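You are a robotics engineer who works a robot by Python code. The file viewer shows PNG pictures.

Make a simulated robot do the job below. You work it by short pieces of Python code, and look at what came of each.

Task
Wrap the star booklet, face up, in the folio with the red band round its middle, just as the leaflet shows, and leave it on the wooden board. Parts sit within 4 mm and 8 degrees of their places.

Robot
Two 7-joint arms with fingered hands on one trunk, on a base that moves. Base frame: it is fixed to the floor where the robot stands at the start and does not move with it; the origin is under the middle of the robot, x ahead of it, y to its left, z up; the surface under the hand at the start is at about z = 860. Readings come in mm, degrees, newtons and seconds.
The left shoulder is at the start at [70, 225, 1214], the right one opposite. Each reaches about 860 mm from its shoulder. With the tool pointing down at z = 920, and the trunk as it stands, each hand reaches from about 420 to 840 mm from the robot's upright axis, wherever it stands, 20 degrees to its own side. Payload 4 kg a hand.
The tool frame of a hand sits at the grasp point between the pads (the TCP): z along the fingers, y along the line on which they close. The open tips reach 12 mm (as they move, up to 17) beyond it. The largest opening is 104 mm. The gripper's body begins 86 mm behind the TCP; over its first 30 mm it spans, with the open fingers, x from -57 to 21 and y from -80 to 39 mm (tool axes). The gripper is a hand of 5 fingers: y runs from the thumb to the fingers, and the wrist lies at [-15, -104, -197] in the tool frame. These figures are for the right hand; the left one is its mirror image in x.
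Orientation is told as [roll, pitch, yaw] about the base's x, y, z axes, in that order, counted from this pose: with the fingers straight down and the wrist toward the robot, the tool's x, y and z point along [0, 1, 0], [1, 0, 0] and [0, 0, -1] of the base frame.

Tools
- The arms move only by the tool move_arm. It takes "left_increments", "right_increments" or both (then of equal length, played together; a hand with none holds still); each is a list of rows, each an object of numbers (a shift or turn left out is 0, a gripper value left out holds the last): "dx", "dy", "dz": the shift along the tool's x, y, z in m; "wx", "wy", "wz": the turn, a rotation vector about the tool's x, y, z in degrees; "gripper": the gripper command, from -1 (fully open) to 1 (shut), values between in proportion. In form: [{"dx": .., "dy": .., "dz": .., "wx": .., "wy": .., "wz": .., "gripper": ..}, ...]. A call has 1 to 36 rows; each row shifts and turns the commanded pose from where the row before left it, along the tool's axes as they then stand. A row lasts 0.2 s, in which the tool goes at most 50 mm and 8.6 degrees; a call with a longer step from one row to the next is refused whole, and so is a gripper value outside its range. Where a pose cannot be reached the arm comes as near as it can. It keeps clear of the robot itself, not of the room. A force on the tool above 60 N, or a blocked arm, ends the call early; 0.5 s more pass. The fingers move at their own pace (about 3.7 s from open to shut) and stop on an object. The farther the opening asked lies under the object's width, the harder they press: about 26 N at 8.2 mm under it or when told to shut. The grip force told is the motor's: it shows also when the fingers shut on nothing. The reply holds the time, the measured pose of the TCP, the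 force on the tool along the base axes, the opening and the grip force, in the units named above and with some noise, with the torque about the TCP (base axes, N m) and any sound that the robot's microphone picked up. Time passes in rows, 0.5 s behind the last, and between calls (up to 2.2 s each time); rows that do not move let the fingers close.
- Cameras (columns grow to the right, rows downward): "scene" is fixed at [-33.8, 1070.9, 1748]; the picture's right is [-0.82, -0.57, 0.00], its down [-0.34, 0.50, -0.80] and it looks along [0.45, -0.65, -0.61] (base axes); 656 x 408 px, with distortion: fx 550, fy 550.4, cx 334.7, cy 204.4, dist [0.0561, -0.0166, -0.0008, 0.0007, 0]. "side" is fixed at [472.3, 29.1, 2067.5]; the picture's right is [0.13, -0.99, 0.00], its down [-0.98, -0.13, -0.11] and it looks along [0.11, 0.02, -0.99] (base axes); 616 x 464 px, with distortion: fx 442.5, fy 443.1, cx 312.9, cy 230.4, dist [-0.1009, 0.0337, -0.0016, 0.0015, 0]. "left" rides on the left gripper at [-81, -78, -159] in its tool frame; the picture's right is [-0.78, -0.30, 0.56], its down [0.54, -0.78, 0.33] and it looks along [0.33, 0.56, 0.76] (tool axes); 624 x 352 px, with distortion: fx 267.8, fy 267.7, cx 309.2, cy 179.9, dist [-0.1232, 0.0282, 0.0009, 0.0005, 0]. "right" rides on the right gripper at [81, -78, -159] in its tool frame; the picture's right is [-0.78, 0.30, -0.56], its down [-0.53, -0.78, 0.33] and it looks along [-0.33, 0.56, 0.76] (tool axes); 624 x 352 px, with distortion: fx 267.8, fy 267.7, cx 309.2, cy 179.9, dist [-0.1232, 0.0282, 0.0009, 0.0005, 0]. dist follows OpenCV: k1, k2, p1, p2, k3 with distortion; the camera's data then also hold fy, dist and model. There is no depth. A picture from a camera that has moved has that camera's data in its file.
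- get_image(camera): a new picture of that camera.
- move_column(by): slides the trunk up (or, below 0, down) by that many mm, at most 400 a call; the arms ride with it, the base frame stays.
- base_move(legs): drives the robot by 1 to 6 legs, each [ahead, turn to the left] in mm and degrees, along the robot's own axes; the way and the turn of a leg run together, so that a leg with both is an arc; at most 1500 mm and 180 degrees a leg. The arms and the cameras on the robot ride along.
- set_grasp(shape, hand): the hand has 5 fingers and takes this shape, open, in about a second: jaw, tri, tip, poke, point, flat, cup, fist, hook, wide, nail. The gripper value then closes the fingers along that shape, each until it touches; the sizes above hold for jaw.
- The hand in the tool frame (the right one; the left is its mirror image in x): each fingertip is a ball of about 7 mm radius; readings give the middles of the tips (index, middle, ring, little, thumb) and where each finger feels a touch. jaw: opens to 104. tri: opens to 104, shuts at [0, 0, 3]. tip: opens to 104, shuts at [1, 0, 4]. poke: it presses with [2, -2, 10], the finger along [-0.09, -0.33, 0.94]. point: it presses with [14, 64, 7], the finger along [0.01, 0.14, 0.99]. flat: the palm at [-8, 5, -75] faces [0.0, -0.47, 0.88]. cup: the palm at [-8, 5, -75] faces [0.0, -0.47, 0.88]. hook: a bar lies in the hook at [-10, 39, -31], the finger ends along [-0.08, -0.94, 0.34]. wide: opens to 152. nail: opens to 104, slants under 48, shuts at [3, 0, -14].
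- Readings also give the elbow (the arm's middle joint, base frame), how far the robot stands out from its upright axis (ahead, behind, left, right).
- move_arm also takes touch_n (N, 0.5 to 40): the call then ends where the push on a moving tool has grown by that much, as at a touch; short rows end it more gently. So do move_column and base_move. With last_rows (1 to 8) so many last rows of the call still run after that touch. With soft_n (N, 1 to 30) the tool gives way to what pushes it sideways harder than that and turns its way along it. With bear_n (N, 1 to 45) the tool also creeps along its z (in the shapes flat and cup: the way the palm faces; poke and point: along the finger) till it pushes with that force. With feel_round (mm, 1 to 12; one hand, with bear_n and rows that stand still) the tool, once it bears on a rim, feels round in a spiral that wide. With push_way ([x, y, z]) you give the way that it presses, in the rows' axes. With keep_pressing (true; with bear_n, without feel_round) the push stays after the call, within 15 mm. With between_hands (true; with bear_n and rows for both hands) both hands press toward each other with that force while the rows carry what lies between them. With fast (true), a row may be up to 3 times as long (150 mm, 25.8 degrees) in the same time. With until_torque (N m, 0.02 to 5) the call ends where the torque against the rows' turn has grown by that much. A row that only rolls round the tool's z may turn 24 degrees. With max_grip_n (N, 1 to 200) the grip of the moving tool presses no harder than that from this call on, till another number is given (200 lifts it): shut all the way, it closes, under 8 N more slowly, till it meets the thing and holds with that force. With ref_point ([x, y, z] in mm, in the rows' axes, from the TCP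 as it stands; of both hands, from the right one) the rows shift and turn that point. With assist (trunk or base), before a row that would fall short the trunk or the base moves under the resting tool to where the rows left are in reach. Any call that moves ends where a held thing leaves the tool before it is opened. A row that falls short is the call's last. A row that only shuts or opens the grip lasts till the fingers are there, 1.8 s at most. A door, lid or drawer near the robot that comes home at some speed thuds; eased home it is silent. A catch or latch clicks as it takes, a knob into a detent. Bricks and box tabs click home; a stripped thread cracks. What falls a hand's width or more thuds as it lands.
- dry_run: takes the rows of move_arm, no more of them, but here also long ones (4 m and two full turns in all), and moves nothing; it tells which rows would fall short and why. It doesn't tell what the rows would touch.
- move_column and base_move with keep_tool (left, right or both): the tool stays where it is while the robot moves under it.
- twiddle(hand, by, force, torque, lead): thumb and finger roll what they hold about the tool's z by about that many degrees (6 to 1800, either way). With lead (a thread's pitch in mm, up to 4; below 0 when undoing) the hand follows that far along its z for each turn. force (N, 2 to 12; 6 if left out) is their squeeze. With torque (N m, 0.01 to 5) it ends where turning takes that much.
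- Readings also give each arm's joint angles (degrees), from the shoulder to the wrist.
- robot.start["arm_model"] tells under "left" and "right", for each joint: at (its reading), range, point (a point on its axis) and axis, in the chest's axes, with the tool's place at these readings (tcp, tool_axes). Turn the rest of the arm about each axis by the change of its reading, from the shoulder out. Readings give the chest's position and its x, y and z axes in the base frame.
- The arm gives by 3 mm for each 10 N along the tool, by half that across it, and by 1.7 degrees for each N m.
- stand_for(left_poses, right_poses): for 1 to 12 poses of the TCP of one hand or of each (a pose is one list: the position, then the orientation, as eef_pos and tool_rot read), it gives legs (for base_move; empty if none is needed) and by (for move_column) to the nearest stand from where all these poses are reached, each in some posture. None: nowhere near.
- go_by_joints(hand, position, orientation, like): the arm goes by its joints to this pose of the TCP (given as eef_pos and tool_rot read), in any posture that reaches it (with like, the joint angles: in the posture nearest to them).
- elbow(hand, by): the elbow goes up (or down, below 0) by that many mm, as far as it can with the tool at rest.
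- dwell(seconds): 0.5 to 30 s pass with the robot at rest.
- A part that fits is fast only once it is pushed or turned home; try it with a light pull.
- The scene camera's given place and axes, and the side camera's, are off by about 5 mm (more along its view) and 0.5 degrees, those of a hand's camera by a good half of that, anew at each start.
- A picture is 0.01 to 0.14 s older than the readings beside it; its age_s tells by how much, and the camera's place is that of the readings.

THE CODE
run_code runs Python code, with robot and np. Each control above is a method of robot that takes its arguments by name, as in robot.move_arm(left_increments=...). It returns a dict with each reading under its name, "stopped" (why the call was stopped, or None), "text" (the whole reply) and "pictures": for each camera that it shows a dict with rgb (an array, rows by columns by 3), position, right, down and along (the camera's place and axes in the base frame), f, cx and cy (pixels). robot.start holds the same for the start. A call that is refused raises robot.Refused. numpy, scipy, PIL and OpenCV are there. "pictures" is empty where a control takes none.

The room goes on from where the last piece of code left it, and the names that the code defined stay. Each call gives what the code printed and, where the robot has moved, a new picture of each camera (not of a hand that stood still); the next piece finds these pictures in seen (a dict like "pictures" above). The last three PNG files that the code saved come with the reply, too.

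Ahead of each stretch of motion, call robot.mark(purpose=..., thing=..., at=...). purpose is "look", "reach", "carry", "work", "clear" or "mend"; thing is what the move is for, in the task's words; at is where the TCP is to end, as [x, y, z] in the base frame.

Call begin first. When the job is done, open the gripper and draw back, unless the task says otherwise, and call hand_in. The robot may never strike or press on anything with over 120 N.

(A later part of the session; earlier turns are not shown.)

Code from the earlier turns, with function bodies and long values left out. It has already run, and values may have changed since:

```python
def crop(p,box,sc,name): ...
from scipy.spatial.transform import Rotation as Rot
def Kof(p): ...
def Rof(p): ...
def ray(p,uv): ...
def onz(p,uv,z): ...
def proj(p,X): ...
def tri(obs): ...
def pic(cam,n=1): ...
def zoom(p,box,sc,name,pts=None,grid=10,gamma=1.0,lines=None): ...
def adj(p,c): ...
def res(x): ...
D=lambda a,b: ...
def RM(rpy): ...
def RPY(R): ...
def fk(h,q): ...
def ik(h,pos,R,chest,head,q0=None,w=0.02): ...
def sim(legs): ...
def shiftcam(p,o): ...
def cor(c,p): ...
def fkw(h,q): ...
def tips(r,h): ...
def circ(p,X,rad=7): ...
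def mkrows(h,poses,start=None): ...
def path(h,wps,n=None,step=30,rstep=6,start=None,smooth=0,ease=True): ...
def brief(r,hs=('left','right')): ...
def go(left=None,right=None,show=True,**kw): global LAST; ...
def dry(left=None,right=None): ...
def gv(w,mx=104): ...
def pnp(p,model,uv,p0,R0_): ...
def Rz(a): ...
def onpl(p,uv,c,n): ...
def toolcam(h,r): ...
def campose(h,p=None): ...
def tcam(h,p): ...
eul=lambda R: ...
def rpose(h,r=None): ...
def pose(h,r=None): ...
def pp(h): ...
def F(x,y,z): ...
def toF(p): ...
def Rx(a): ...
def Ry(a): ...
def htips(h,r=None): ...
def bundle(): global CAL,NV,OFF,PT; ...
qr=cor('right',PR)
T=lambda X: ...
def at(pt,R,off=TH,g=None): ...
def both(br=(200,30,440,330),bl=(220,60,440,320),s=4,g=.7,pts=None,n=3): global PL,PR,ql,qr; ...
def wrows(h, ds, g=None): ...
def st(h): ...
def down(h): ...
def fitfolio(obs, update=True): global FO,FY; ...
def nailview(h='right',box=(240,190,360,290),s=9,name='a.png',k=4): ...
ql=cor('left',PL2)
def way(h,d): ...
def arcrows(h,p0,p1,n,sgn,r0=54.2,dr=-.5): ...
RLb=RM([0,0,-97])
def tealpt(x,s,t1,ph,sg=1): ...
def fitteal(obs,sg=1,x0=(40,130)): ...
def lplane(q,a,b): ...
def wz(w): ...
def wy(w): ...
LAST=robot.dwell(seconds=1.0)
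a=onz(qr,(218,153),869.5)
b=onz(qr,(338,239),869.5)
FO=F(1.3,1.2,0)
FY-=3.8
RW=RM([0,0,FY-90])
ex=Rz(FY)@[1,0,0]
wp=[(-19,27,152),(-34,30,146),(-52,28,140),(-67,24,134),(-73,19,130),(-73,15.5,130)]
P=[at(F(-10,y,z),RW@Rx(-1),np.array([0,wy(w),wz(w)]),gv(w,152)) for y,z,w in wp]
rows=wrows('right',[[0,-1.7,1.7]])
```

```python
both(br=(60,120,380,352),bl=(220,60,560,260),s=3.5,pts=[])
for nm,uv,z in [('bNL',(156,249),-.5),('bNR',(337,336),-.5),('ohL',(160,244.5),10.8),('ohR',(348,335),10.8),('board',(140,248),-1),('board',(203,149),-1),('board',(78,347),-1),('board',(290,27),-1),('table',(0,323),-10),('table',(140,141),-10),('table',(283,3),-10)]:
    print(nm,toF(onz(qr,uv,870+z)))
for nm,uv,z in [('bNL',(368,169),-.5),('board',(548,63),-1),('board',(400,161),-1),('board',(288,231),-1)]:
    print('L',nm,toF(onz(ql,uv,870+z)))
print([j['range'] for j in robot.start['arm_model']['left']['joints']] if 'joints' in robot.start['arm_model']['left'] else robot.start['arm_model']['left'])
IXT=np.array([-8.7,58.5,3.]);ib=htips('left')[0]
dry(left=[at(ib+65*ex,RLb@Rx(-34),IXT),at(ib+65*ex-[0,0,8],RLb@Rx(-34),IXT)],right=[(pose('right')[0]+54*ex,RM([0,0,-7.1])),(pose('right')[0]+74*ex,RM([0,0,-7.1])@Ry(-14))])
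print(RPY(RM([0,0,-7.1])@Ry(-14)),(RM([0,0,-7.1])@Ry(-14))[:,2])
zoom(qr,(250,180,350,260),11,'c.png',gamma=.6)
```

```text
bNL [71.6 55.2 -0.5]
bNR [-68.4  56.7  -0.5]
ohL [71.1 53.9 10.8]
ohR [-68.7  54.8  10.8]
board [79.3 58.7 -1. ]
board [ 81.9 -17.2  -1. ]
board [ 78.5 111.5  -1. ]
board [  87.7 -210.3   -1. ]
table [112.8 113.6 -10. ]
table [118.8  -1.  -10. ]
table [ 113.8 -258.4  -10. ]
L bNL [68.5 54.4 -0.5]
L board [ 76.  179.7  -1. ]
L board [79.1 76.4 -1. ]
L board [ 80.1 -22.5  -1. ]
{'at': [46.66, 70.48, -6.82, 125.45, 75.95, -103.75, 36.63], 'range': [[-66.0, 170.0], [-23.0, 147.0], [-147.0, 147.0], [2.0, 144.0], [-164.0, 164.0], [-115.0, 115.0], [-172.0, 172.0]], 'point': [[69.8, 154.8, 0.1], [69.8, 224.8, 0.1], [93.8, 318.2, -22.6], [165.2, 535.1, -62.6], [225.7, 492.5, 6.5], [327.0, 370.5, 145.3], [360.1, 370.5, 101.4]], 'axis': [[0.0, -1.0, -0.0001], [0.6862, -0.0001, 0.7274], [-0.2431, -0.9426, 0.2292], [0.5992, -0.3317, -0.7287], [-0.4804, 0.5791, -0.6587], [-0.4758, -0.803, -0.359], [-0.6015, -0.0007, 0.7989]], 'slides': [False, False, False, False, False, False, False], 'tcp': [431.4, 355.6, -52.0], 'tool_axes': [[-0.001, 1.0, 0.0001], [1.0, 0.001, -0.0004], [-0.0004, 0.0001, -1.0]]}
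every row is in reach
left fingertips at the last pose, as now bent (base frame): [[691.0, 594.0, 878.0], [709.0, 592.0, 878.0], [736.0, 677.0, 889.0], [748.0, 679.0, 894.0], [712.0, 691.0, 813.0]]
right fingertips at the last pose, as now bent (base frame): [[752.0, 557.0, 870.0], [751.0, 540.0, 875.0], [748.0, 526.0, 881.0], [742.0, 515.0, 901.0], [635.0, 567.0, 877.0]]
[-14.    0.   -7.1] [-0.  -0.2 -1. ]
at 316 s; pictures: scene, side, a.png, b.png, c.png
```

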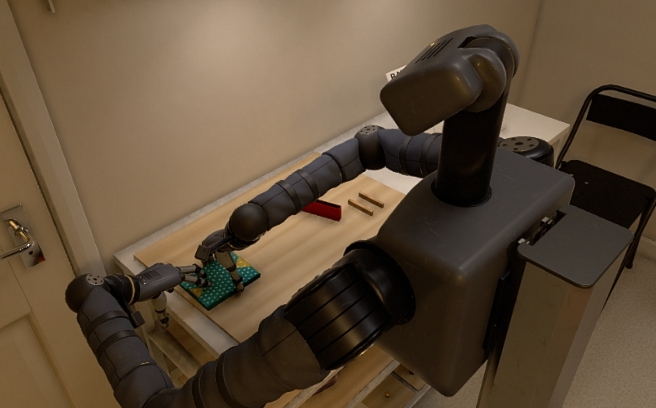

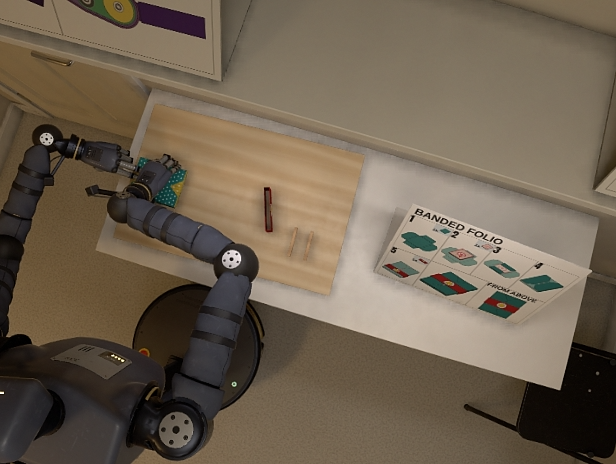

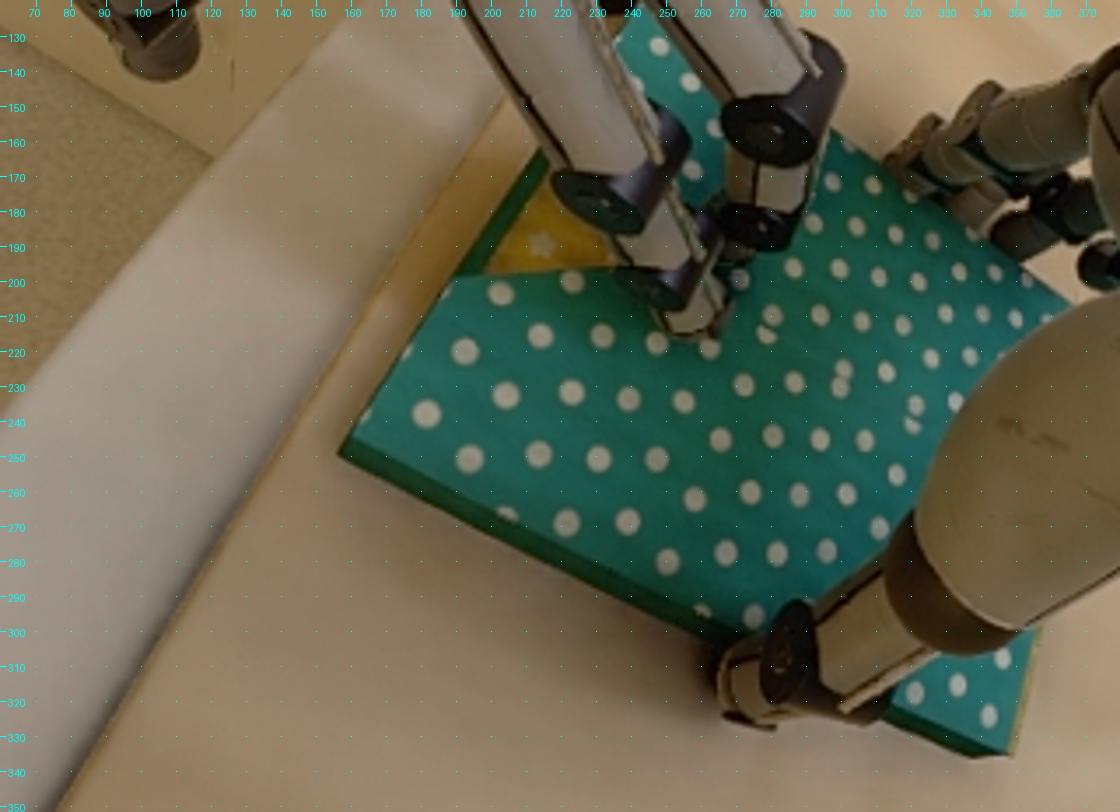

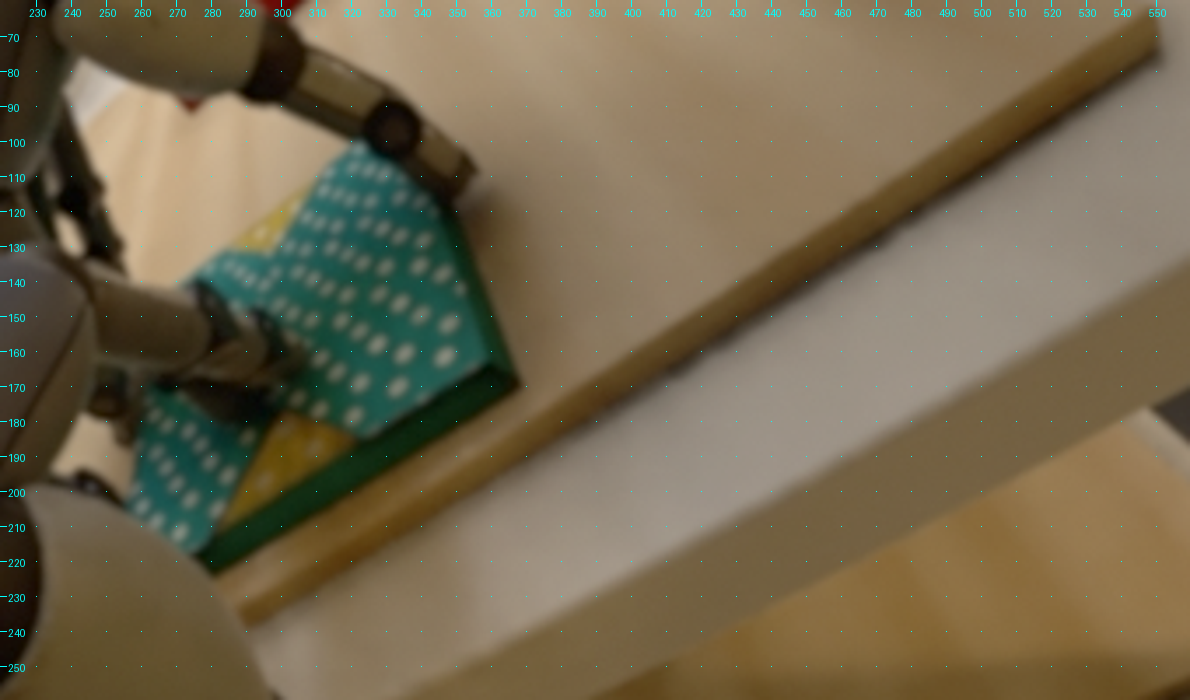

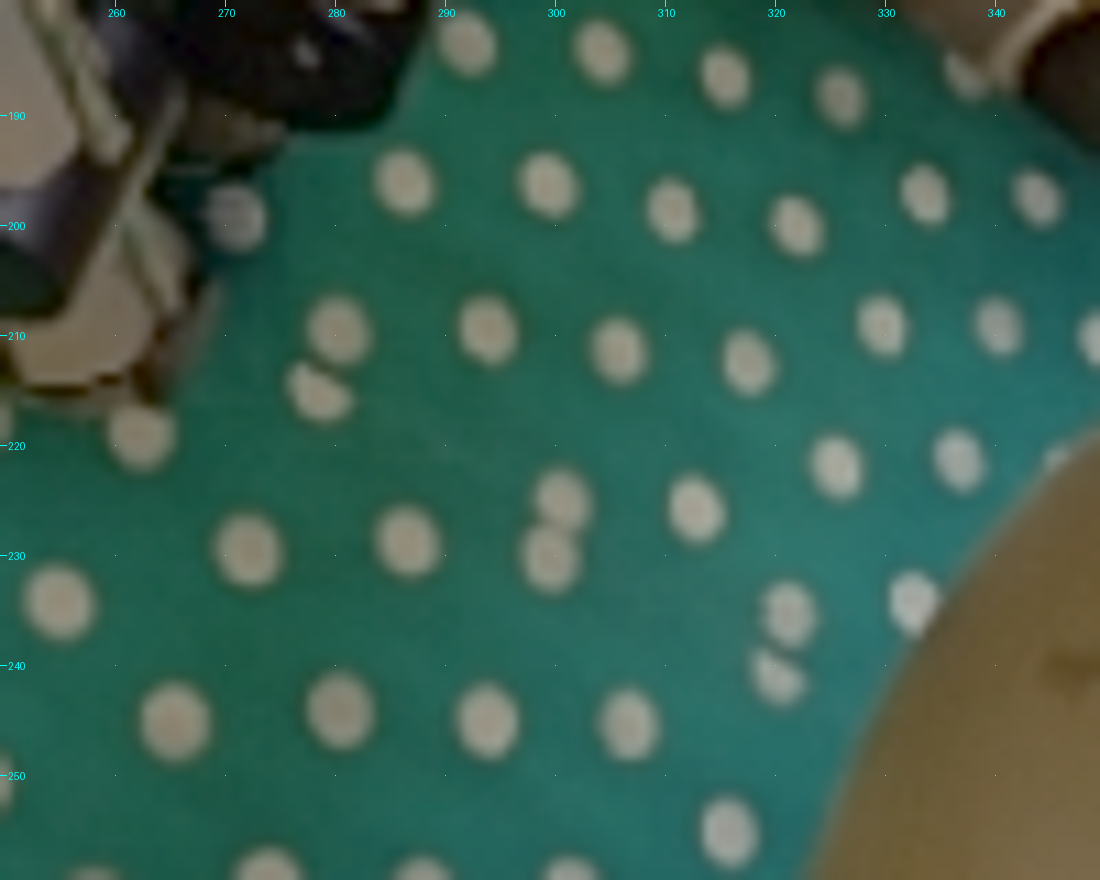

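```python
pr,Rr=pose('right');pl,Rl=pose('left');ib=pl+Rl@IXT;C=F(0,0,0)
N=11;PRr=[];PLl=[]
d=Rz(82.9)@[1,0,0]
for k in range(0,N+1):
    s=k/N;s=s-0.6*np.sin(2*np.pi*s)/(2*np.pi)
    Q=Rz(2.2*s)
    PRr.append((C+Q@(pr-C)+54*s*d+[0,0,2.2],Q@Rr))
    R_=Rl@Rx(-12.5*s)
    PLl.append(at(C+Q@(ib-C)+(54+11.5)*s*d,R_,IXT)[:2])
robot.mark(purpose='carry',thing='closed folio',at=PRr[-1][0].tolist())
r=go(left=mkrows('left',PLl,start=(pl,Rl)),right=mkrows('right',PRr,start=(pr,Rr)))
FO=F(0,.5,0)+54*d;FY=82.9;RW=RM([0,0,FY-90]);ex=Rz(FY)@[1,0,0];ey=Rz(FY)@[0,1,0]
st('right');st('left');print(toF(htips('left')[:2]))
both(br=(120,100,400,352),bl=(220,60,460,280),s=4,pts=[])
```

```text
t 319.3 stopped None
   left_eef_pos: [704.5, 641.8, 858.3]
   left_tool_rot: [0.2, -34.1, -97.4]
   left_ft_force: [0.2, -3.0, 4.0]
   left_grip_width: 100.7
   left_grip_force: 0.2
   left_fingertips: [[-8.9, 53.3, 4.2], [8.8, 58.9, 4.0], [24.9, -6.7, -54.6], [36.6, -7.6, -61.4], [-0.6, -59.1, 2.0]]
   left_touch: [[-8.5, 51.0, 7.0], -, -, -, -]
   left_joint angles: [33.8, 33.2, -14.1, 55.5, 106.0, -95.0, -94.4]
   right_eef_pos: [691.6, 538.6, 882.4]
   right_tool_rot: [0.1, -0.1, -6.8]
   right_ft_force: [1.2, -0.2, 5.3]
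   right_grip_width: 94.3
   right_grip_force: 11.8
   right_fingertips: [[6.2, 54.5, 4.0], [-10.9, 54.2, 3.7], [-26.8, 55.2, 1.2], [-43.0, 49.7, -14.8], [0.7, -62.3, -0.4]]
   right_touch: [[6.3, 49.8, 2.7], [-11.2, 49.6, 4.5], [-27.2, 49.9, 1.8], -, [-0.3, -57.1, 2.5]]
   right_joint angles: [73.2, -6.6, -94.2, 74.8, 37.0, -79.1, 86.3]
   left joints allow a turn about the tool's z of: [80.0, -250.0]
   right joints allow a turn about the tool's z of: [30.0, -120.0]
right TCP [-11.3  -3.1  11.3] index [ -4.7 -57.6   7.5] thumb [-11.   59.2  11.6]
  touch [array([ -4.7, -52.9,   8.8]), array([-22.2, -52.8,   6.9]), array([-38.2, -53.2,   9.5]), None, array([-12. ,  54. ,   8.7])]
left TCP [ 94.1  -0.4 -11.1] index [47.6  8.6 15.1] thumb [142.    0.1 -45.8]
  touch [array([47.9,  8.2, 11.5]), None, None, None, None]
[[47.6  8.6 15.1]
 [43.  -9.1 18.4]]
at 319 s; pictures: scene, right, left, side, a.png, b.png
```

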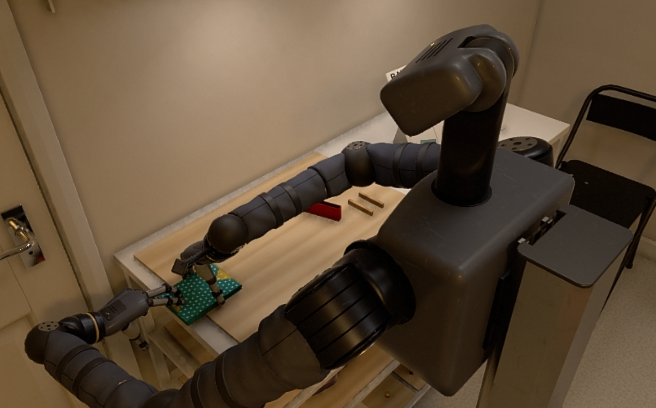

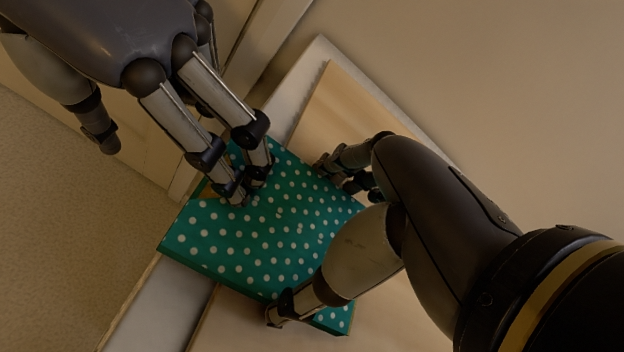

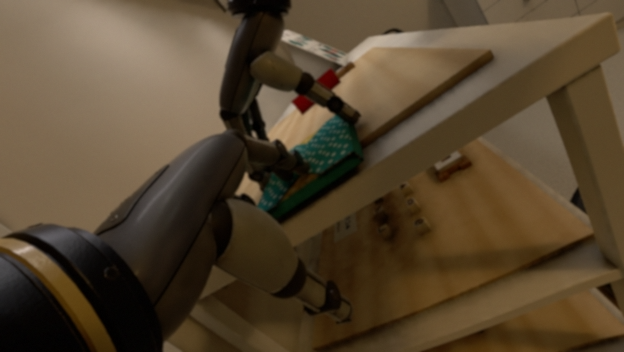

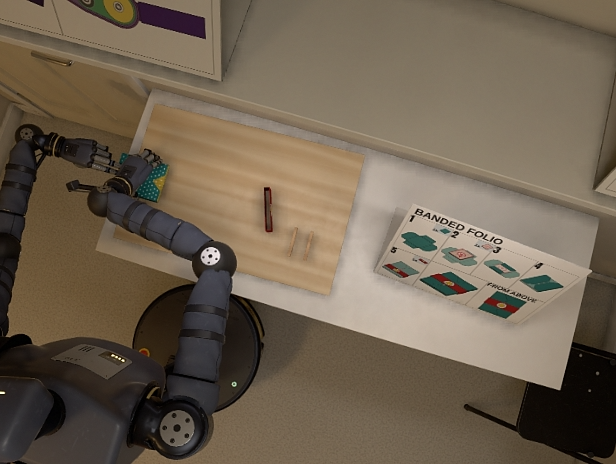

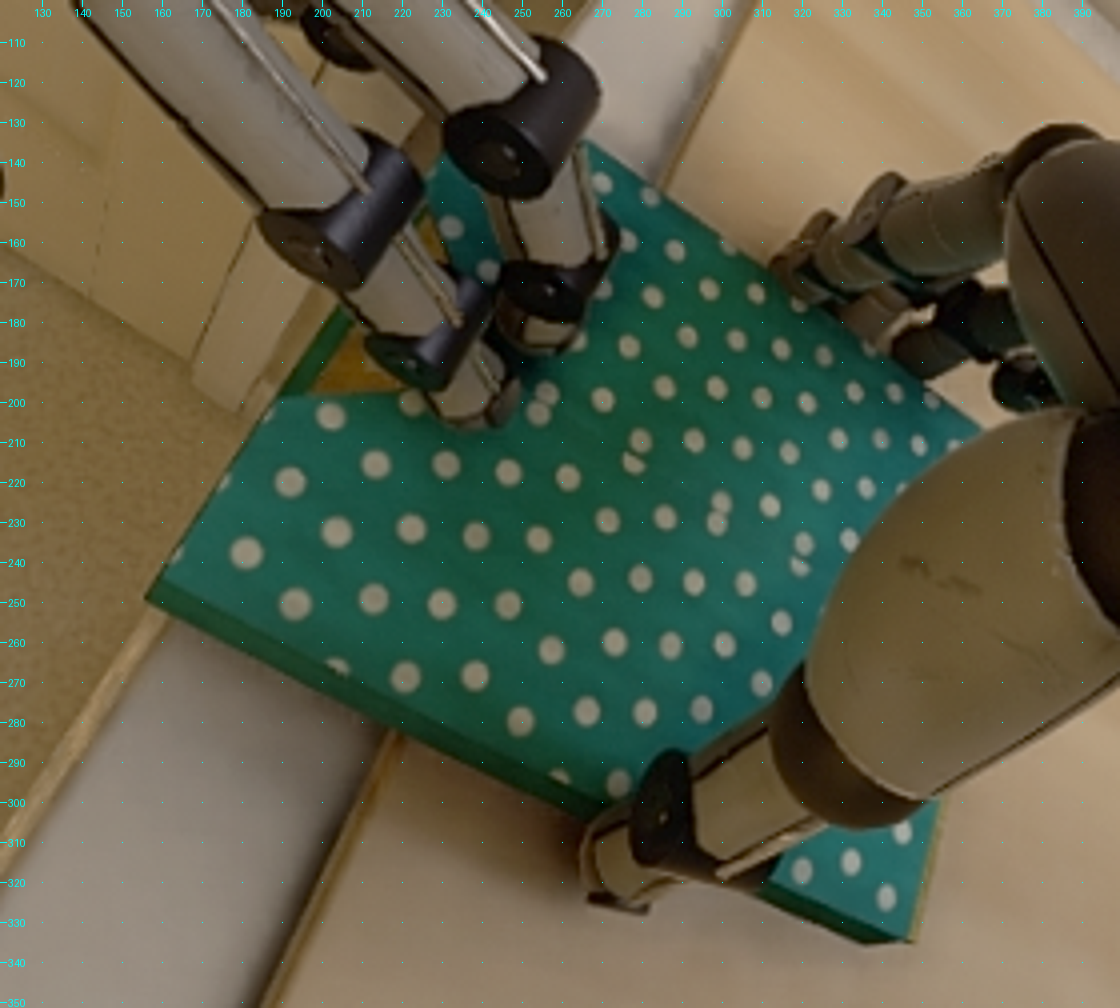

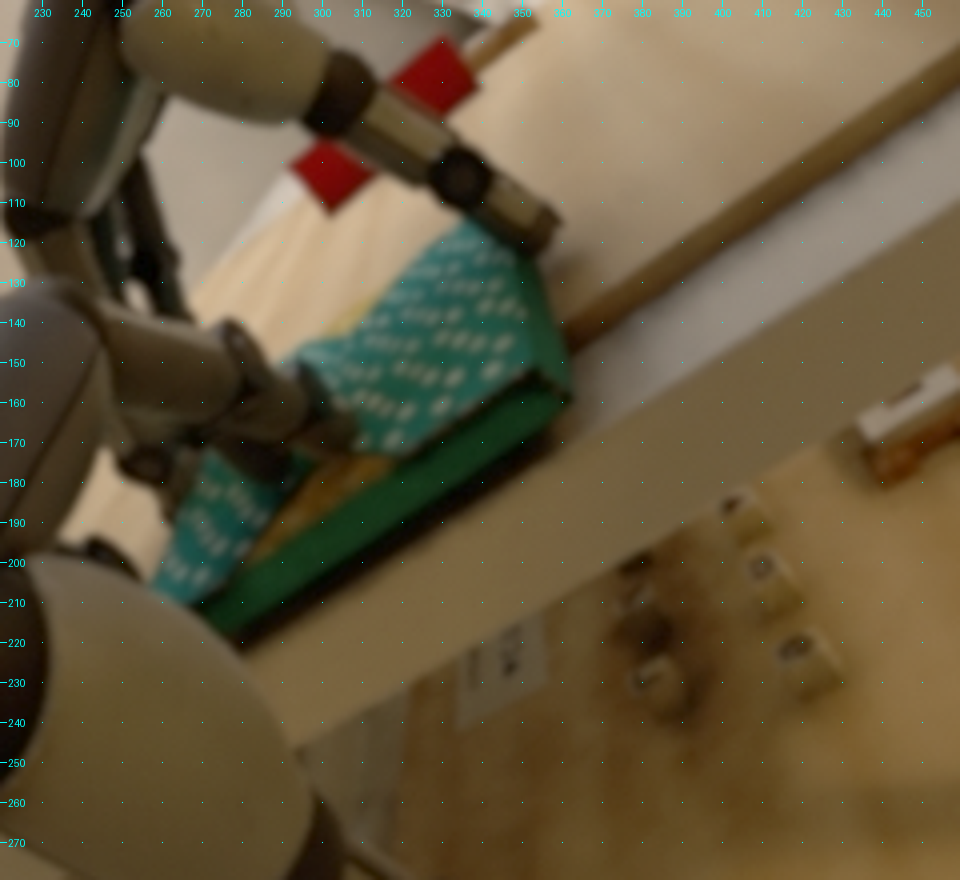

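```python
for nm,uv,z in [('bNL',(155.5,249),-.5),('bNR',(336.5,335.5),-.5),('board',(220,284),-1),('board',(287,145),-1),('board',(189.5,350),-1),('table',(163,255),-10),('table',(121,316),-10),('table',(259,113),-10)]:
    print(nm,toF(onz(qr,uv,870+z)))
zoom(ql,(330,40,510,180),6,'b.png',gamma=.6)
for nm,uv in [('btop',(490,50)),('bbot',(494,57)),('btop',(400,113)),('bbot',(404,120.5))]: print(nm,toF(onpl(ql,uv,F(27,0,0),ex)))
```

```text
bNL [70.5 54.7 -0.5]
bNR [-70.7  55.6  -0.5]
board [26.6 56.  -1. ]
board [ 27.2 -66.7  -1. ]
board [26.3 95.3 -1. ]
table [ 64.7  54.4 -10. ]
table [ 67.3  93.2 -10. ]
table [ 61.1 -85.4 -10. ]
btop [ 27.  180.4  -1.7]
bbot [ 27.  180.8  -8.4]
btop [27.  97.2 -1.9]
bbot [27.  96.6 -9.4]
at 319 s; pictures: b.png
```

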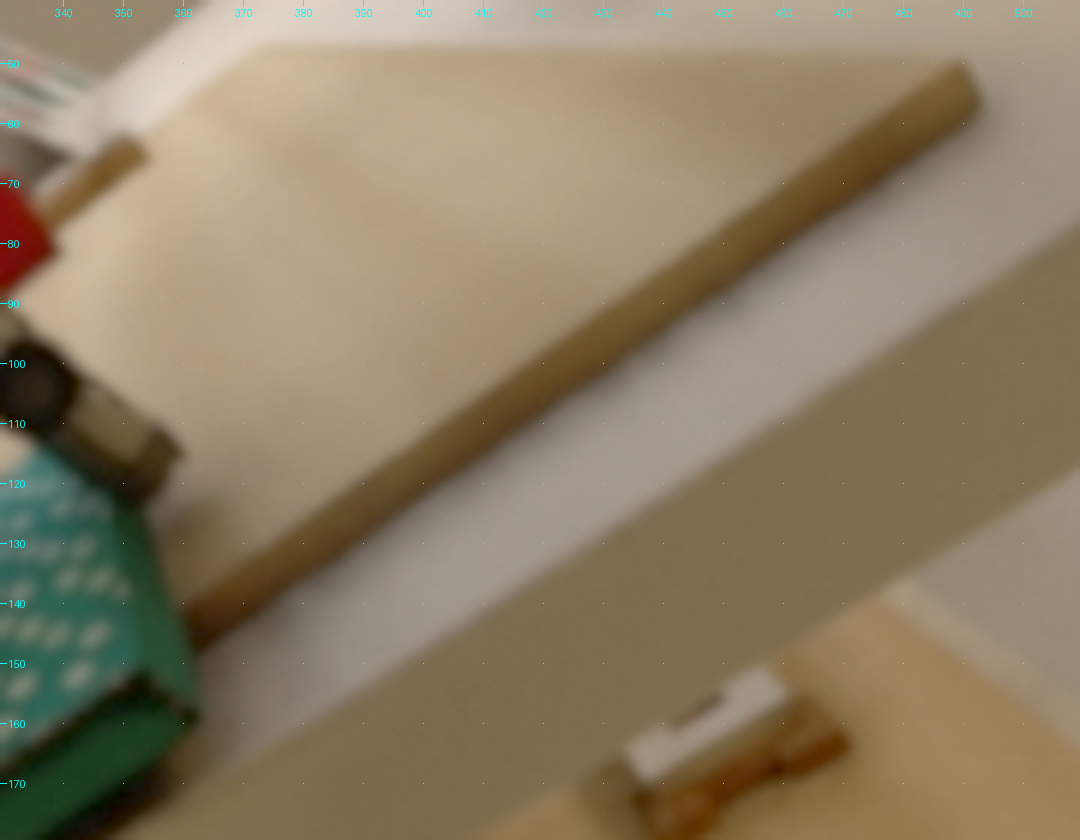

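```python
pr,Rr=pose('right');pl,Rl=pose('left');IXN=np.array(LAST['left_fingertips'][0]);ib=pl+Rl@IXN;C=F(26.8,0,-1)
def QF(a): return Rz(FY)@Ry(a)@Rz(-FY)
N=7;PRr=[];PLl=[]
for k in range(1,N+1):
    s=k/N;s=s-0.5*np.sin(2*np.pi*s)/(2*np.pi);Q=QF(11.3*s)
    PRr.append((C+Q@(pr-C)+[0,0,1.5*min(1,3*s)],Q@Rr))
    PLl.append(at(C+Q@(ib-C-3.5*s*ex),Rl,IXN)[:2])
print(toF(PRr[-1][0]),RPY(PRr[-1][1]),toF(PLl[-1][0]+Rl@IXN))
dry(left=PLl,right=PRr)
```

```text
[-8.2 -3.1 20.1] [-11.   -0.1  -6.7] [46.9  8.6 11.4]
every row is in reach
left fingertips at the last pose, as now bent (base frame): [[689.0, 598.0, 879.0], [706.0, 591.0, 882.0], [733.0, 676.0, 895.0], [745.0, 679.0, 899.0], [710.0, 691.0, 818.0]]
right fingertips at the last pose, as now bent (base frame): [[748.0, 542.0, 882.0], [746.0, 525.0, 885.0], [745.0, 510.0, 892.0], [738.0, 498.0, 910.0], [631.0, 550.0, 887.0]]
at 319 s; pictures: scene, side
```

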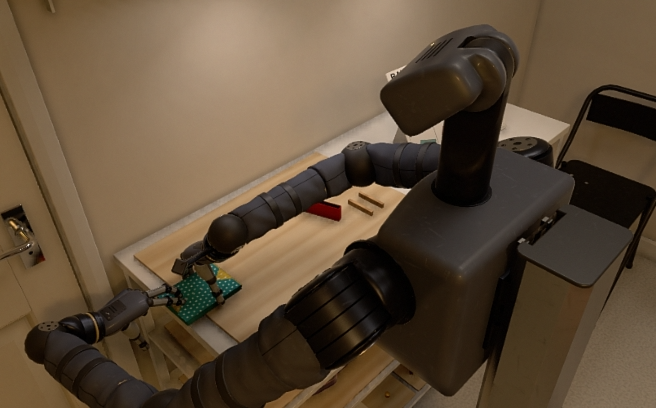

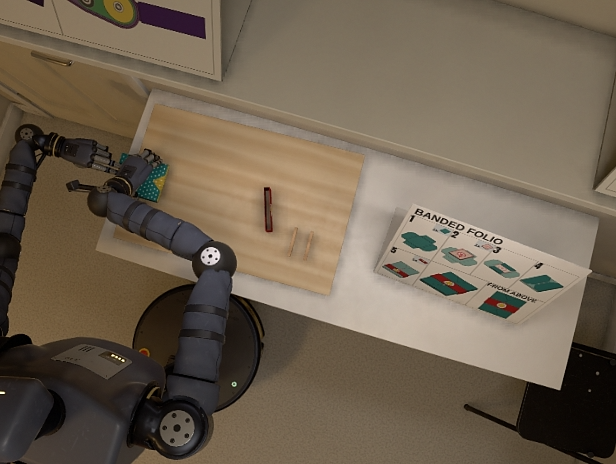

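```python
robot.mark(purpose='carry',thing='closed folio',at=PRr[-1][0].tolist())
r=go(left=mkrows('left',PLl,start=(pl,Rl)),right=mkrows('right',PRr,start=(pr,Rr)))
if r['stopped'] is None:
    r=go(left=[{'dx':0.}]*6,bear_n=10,push_way=way('left',[-.15,0,-1]),keep_pressing=True,show=['left','right'])
PT=12.
def PK(x,y,z): return C+QF(PT)@(F(x,y,z)-C)
def toP(p): return toF(C+(np.array(p)-C)@QF(PT))
st('right');st('left');print(toP(htips('left')[:2]))
both(br=(120,100,400,352),bl=(220,60,460,280),s=4,pts=[])
```

```text
t 321.0 stopped None
   left_eef_pos: [704.4, 643.7, 854.8]
   left_tool_rot: [0.2, -34.1, -97.3]
   left_ft_force: [-1.4, 0.8, 7.1]
   left_grip_width: 101.3
   left_grip_force: 0.1
   left_fingertips: [[-8.6, 51.7, 5.6], [8.8, 58.9, 4.0], [24.9, -6.7, -54.6], [36.6, -7.6, -61.4], [-0.6, -59.1, 2.0]]
   left_touch: [[-8.4, 49.3, 9.2], -, -, -, -]
   left_joint angles: [33.8, 33.0, -14.1, 54.8, 106.0, -95.2, -94.9]
   right_eef_pos: [692.1, 543.3, 889.0]
   right_tool_rot: [-11.3, -0.1, -6.7]
   right_ft_force: [1.9, 0.0, 2.8]
   right_grip_width: 94.2
   right_grip_force: 11.7
   right_fingertips: [[6.2, 54.5, 4.0], [-10.9, 54.2, 3.7], [-26.8, 55.2, 1.2], [-43.0, 49.7, -14.8], [1.0, -61.9, 1.2]]
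   right_touch: [[5.6, 50.3, 2.6], [-10.5, 49.8, 5.2], [-27.3, 50.6, 2.3], -, [1.2, -57.0, 2.5]]
   right_joint angles: [73.2, -14.4, -93.2, 65.7, 36.2, -87.7, 77.8]
   left joints allow a turn about the tool's z of: [80.0, -250.0]
   right joints allow a turn about the tool's z of: [10.0, -110.0]
t 322.4 stopped None
   left_eef_pos: [704.3, 643.9, 855.0]
   left_tool_rot: [0.3, -34.5, -97.3]
   left_ft_force: [0.7, 2.0, 9.3]
   left_mean force: [-0.05, 1.7, 7.97]
   left_still pressing with: 10
   left_grip_width: 101.1
   left_grip_force: 0.0
   left_fingertips: [[-7.5, 53.2, 4.3], [8.8, 58.9, 4.0], [24.9, -6.7, -54.6], [36.6, -7.6, -61.4], [-0.6, -59.1, 2.0]]
   left_touch: [[-7.5, 51.1, 8.1], -, -, -, -]
   left_joint angles: [34.0, 32.8, -14.0, 54.1, 106.0, -95.3, -95.5]
   right_eef_pos: [692.1, 543.0, 889.6]
   right_tool_rot: [-11.3, -0.1, -6.7]
   right_ft_force: [0.7, 0.8, 2.8]
   right_mean force: [1.13, 0.71, 2.76]
   right_grip_width: 94.2
   right_grip_force: 12.2
   right_fingertips: [[6.2, 54.5, 4.0], [-10.9, 54.2, 3.7], [-26.8, 55.2, 1.2], [-43.0, 49.7, -14.8], [1.0, -61.9, 1.2]]
   right_touch: [[6.3, 50.9, 3.2], [-9.6, 49.7, 5.2], [-26.4, 49.5, 2.3], -, [0.9, -57.2, 1.5]]
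   right_joint angles: [73.2, -14.5, -93.1, 65.6, 36.3, -87.8, 77.7]
   left joints allow a turn about the tool's z of: [80.0, -250.0]
right TCP [-7.9 -0.9 17.9] index [ -2.4 -55.4  12.8] thumb [-7.5 61.  16.6]
  touch [array([ -2.1, -51.8,  13.5]), array([-18.1, -50.7,  14.7]), array([-34. , -50.6,  20.8]), None, array([-7.7, 56.3, 16.3])]
left TCP [ 95.7  -1.3 -16. ] index [49.4  6.3 10.6] thumb [143.3  -0.9 -51.1]
  touch [array([49. ,  6.3,  6.2]), None, None, None, None]
[[ 46.5   6.3  15. ]
 [ 41.3 -10.   17.5]]
at 322 s; pictures: scene, right, left, side, a.png, b.png
```

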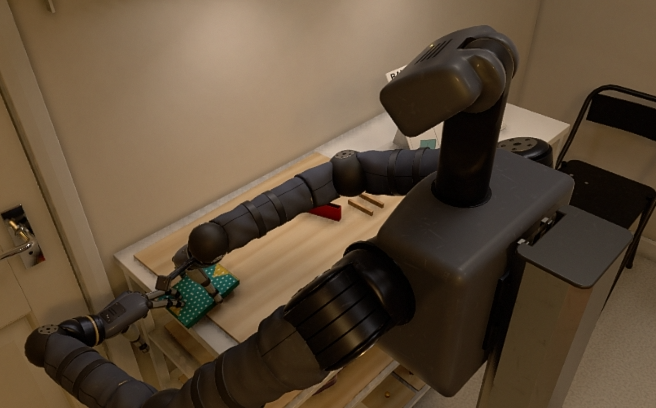

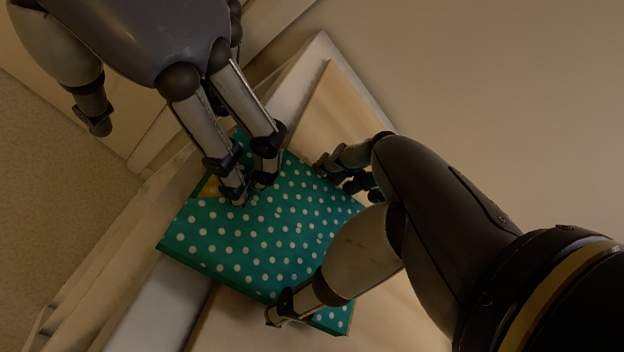

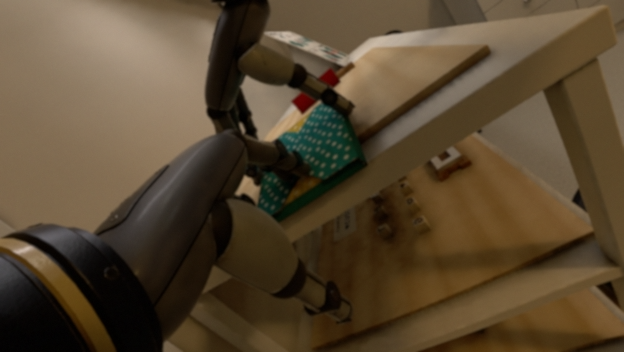

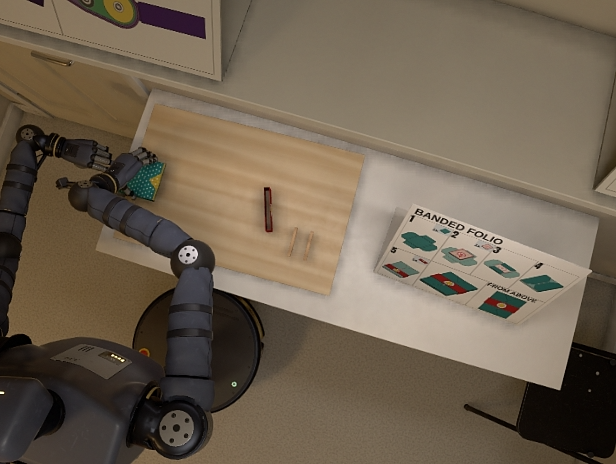

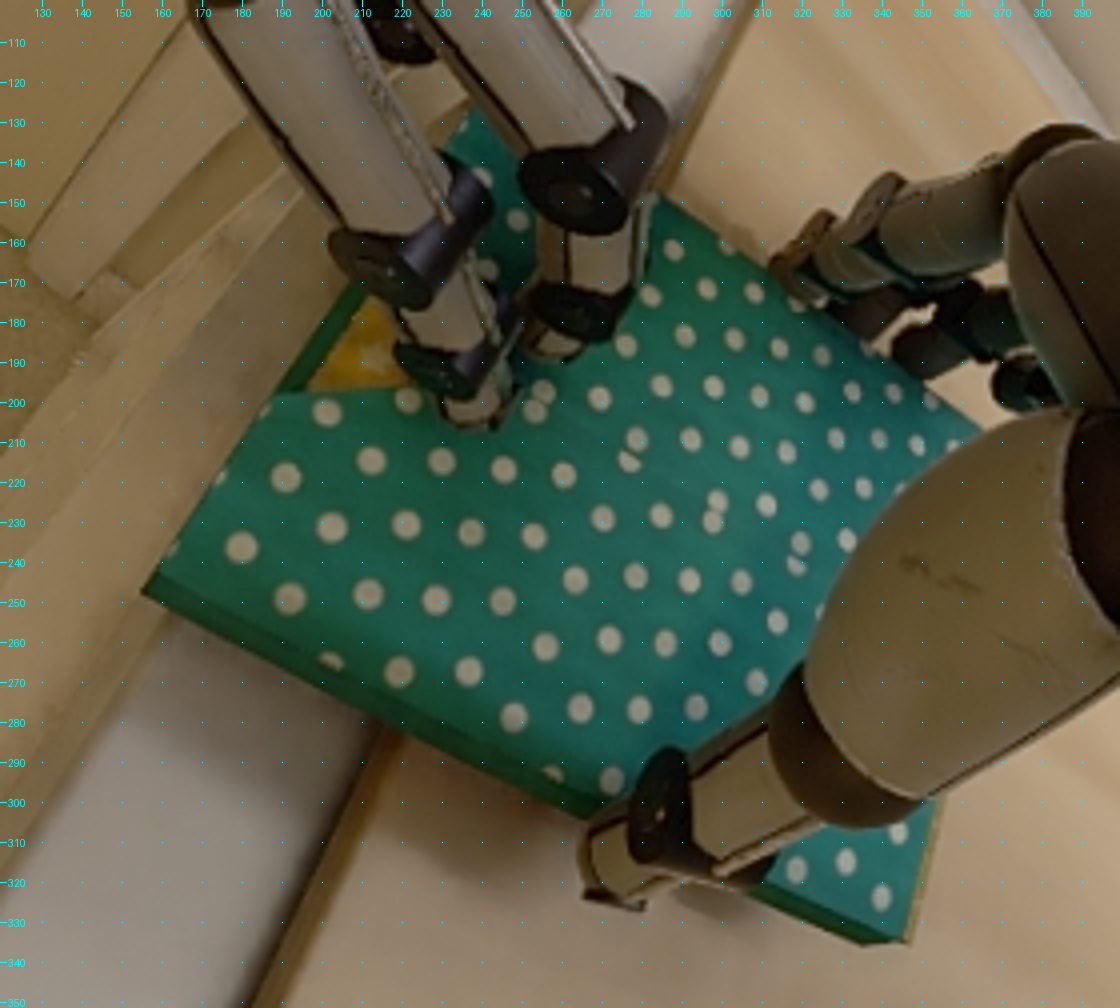

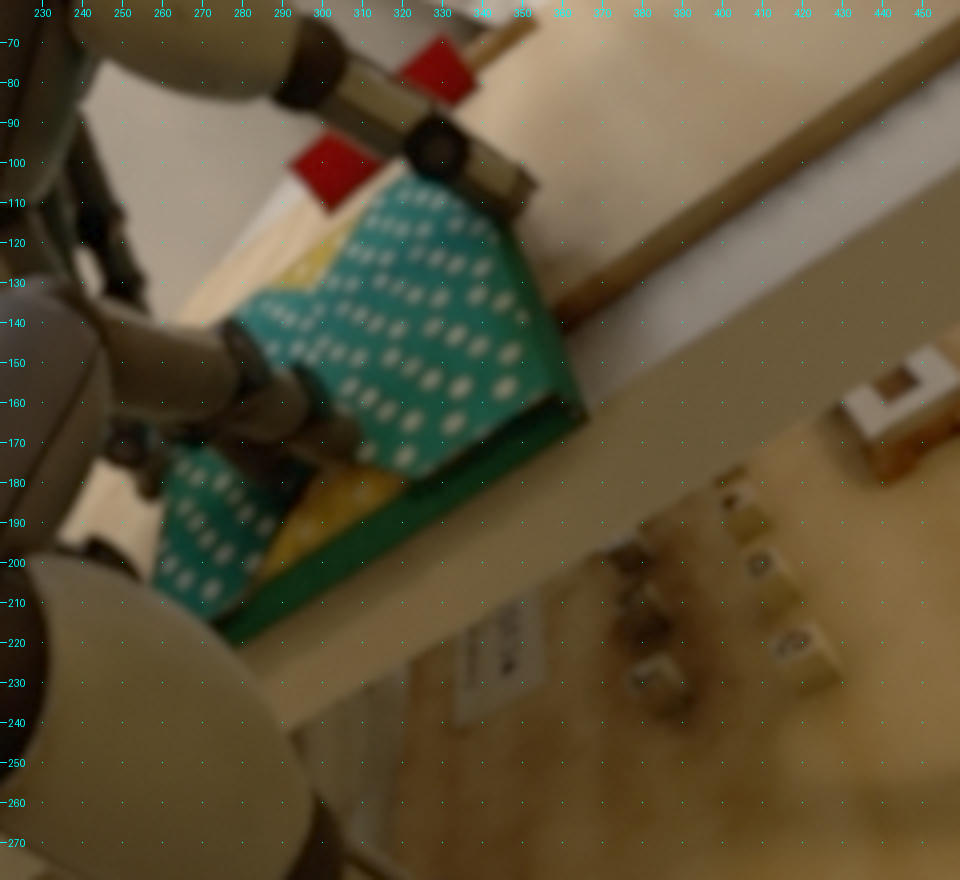

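```python
pl,Rl=pose('left');IXN=np.array(LAST['left_fingertips'][0]);ib=pl+Rl@IXN
xa=QF(PT)@ex
PLl=[]
for k in range(1,5):
    Q=Rot.from_rotvec(xa*np.radians(1.9*k)).as_matrix()
    PLl.append(at(ib+0.3*k*ey-0.4*k*xa,Q@Rl,IXN)[:2])
robot.mark(purpose='work',thing='both long flaps of the folio',at=PLl[-1][0].tolist())
r=go(left=mkrows('left',PLl,start=(pl,Rl))+[{'dx':0.}]*2,bear_n=12,push_way=way('left',[-.15,0,-1]),keep_pressing=True,show=['left','right'])
print(LAST['left_ft_torque']);st('left');print(toP(htips('left')[:2]))
both(br=(180,140,320,250),bl=(240,110,380,230),s=8,pts=[])
```

```text
t 323.9 stopped None
   left_eef_pos: [702.1, 642.6, 852.3]
   left_tool_rot: [-8.7, -34.9, -93.9]
   left_ft_force: [1.4, 4.1, 13.6]
   left_mean force: [1.05, 3.79, 10.96]
   left_still pressing with: 12
   left_grip_width: 101.1
   left_grip_force: 0.0
   left_fingertips: [[-7.9, 51.7, 3.5], [8.6, 59.6, 4.0], [24.9, -6.7, -54.6], [36.6, -7.6, -61.4], [-0.6, -59.1, 2.0]]
   left_touch: [[-8.0, 51.0, 7.7], [11.1, 60.7, 11.0], -, -, -]
   left_joint angles: [38.4, 31.3, -16.5, 46.8, 105.4, -99.6, -92.3]
   right_eef_pos: [691.7, 542.8, 889.2]
   right_tool_rot: [-11.3, 0.0, -6.7]
   right_ft_force: [0.5, 0.0, 2.2]
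   right_mean force: [-0.14, -0.24, 2.75]
   right_grip_width: 94.2
   right_grip_force: 12.5
   right_fingertips: [[6.2, 54.5, 4.0], [-10.9, 54.2, 3.7], [-26.8, 55.2, 1.2], [-43.0, 49.7, -14.8], [1.0, -61.9, 1.2]]
   right_touch: [[6.5, 49.8, 3.8], [-10.5, 50.6, 5.1], [-26.4, 48.7, 2.1], -, [1.2, -57.2, 1.8]]
   right_joint angles: [73.2, -14.4, -93.1, 65.6, 36.3, -87.8, 77.7]
   left joints allow a turn about the tool's z of: [30.0, -260.0]
[-0.67, 0.14, -0.03]
left TCP [ 94.    1.4 -16.2] index [49.8  7.1 11.3] thumb [141.4   5.1 -51.4]
  touch [array([48. ,  7.7,  7.5]), array([ 37.6, -11.3,   8. ]), None, None, None]
[[46.7  7.1 15.8]
 [39.3 -9.6 16.3]]
at 324 s; pictures: scene, left, side, a.png, b.png
```

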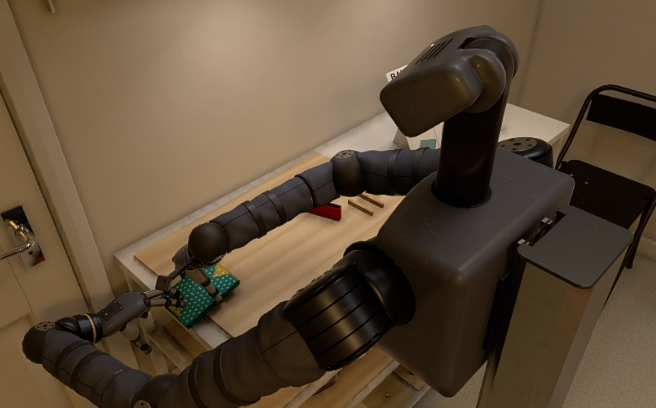

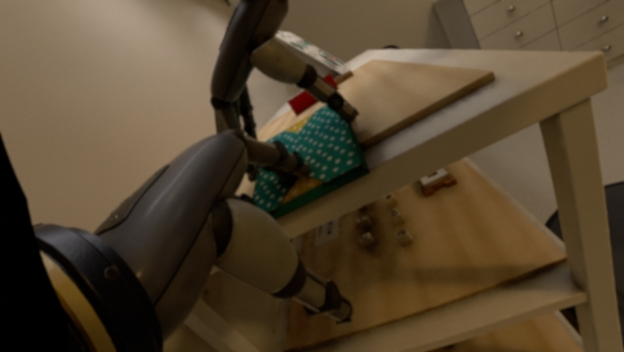

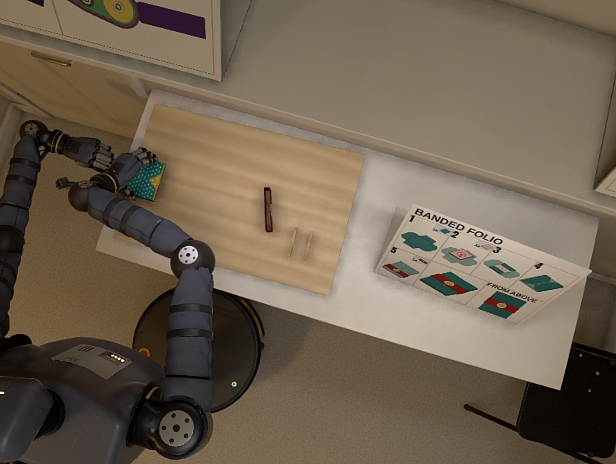

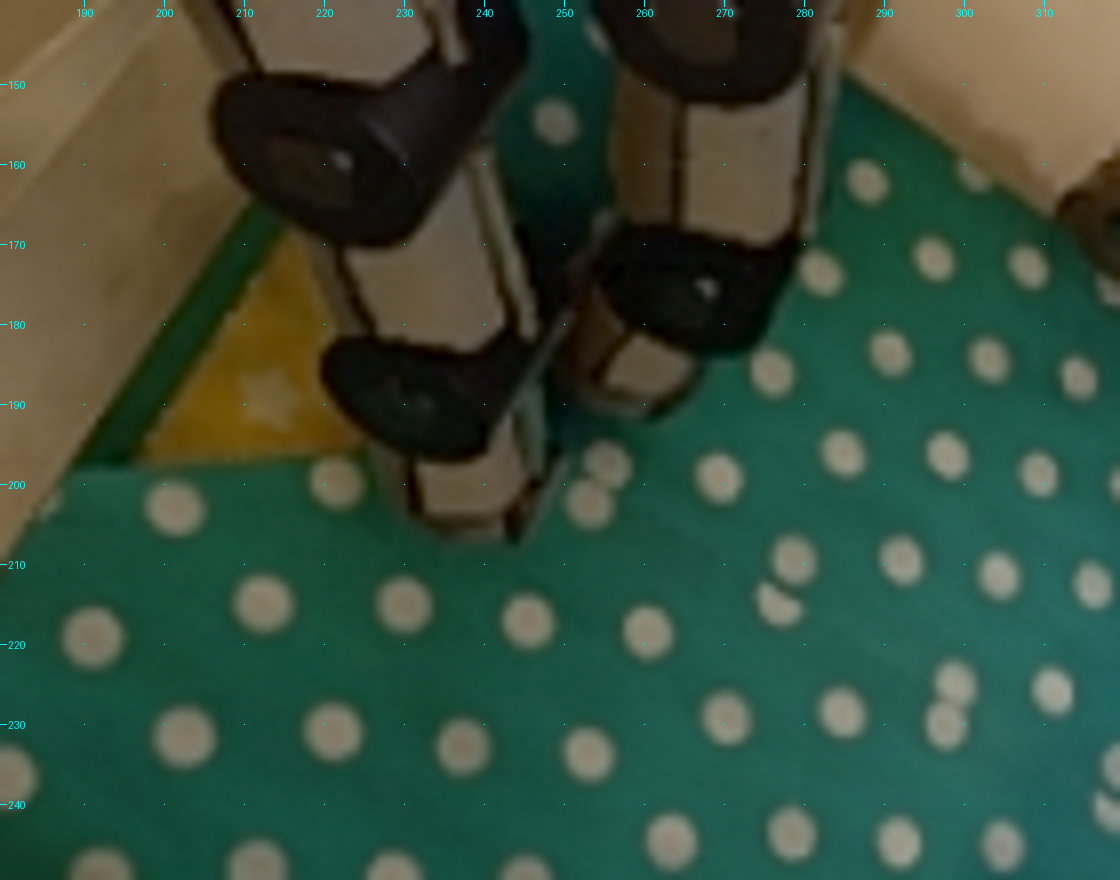

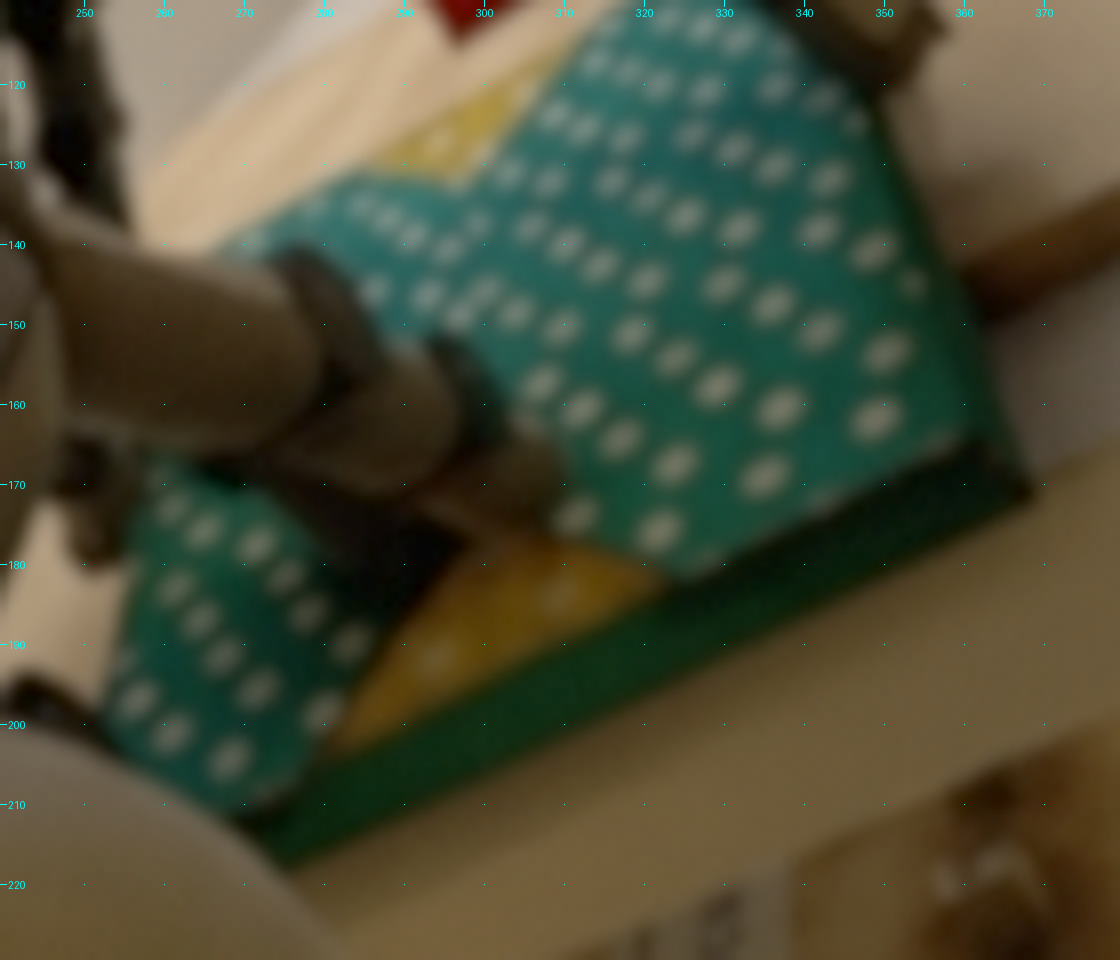

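```python
pr,Rr=pose('right');print(toP(pr))
robot.mark(purpose='clear',thing='closed folio',at=PK(-92,0,14).tolist())
r=go(right=[{'gripper':gv(126,152)}],show=['left','right'])
print(toP(htips('right')))
both(br=(120,100,400,352),bl=(220,60,460,280),s=4,pts=[])
```

```text
[-11.2  -0.6  10.4]
t 327.1 stopped None
   left_eef_pos: [702.6, 641.8, 852.9]
   left_tool_rot: [-8.4, -34.8, -93.9]
   left_ft_force: [0.4, 2.6, 12.6]
   left_mean force: [0.36, 3.44, 11.94]
   left_still pressing with: 12
   left_grip_width: 101.4
   left_grip_force: 0.0
   left_fingertips: [[-7.9, 52.5, 4.5], [9.2, 60.3, 3.9], [24.9, -6.7, -54.6], [36.6, -7.6, -61.4], [-0.6, -59.1, 2.0]]
   left_touch: [[-8.2, 51.2, 8.1], [11.8, 61.4, 11.5], -, -, -]
   left_joint angles: [38.4, 31.2, -16.4, 46.8, 105.5, -99.6, -92.4]
   right_eef_pos: [692.7, 544.0, 888.8]
   right_tool_rot: [-11.5, 0.0, -6.6]
   right_ft_force: [-0.6, -0.3, -0.5]
   right_mean force: [-0.04, -0.02, 0.54]
   right_grip_width: 120.2
   right_grip_force: 0.0
   right_fingertips: [[6.1, 68.7, -1.3], [-11.9, 70.1, -3.2], [-27.6, 69.3, -6.0], [-43.3, 66.3, -25.9], [0.0, -71.1, -4.2]]
   right_joint angles: [73.1, -14.4, -93.2, 65.4, 36.2, -87.5, 77.6]
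   right joints allow a turn about the tool's z of: [10.0, -110.0]
[[ -3.2 -71.5  11.6]
 [-21.2 -73.   13.2]
 [-36.9 -72.3  15.8]
 [-52.9 -69.4  35.6]
 [-10.1  68.3  14.2]]
at 328 s; pictures: scene, right, side, a.png, b.png
```

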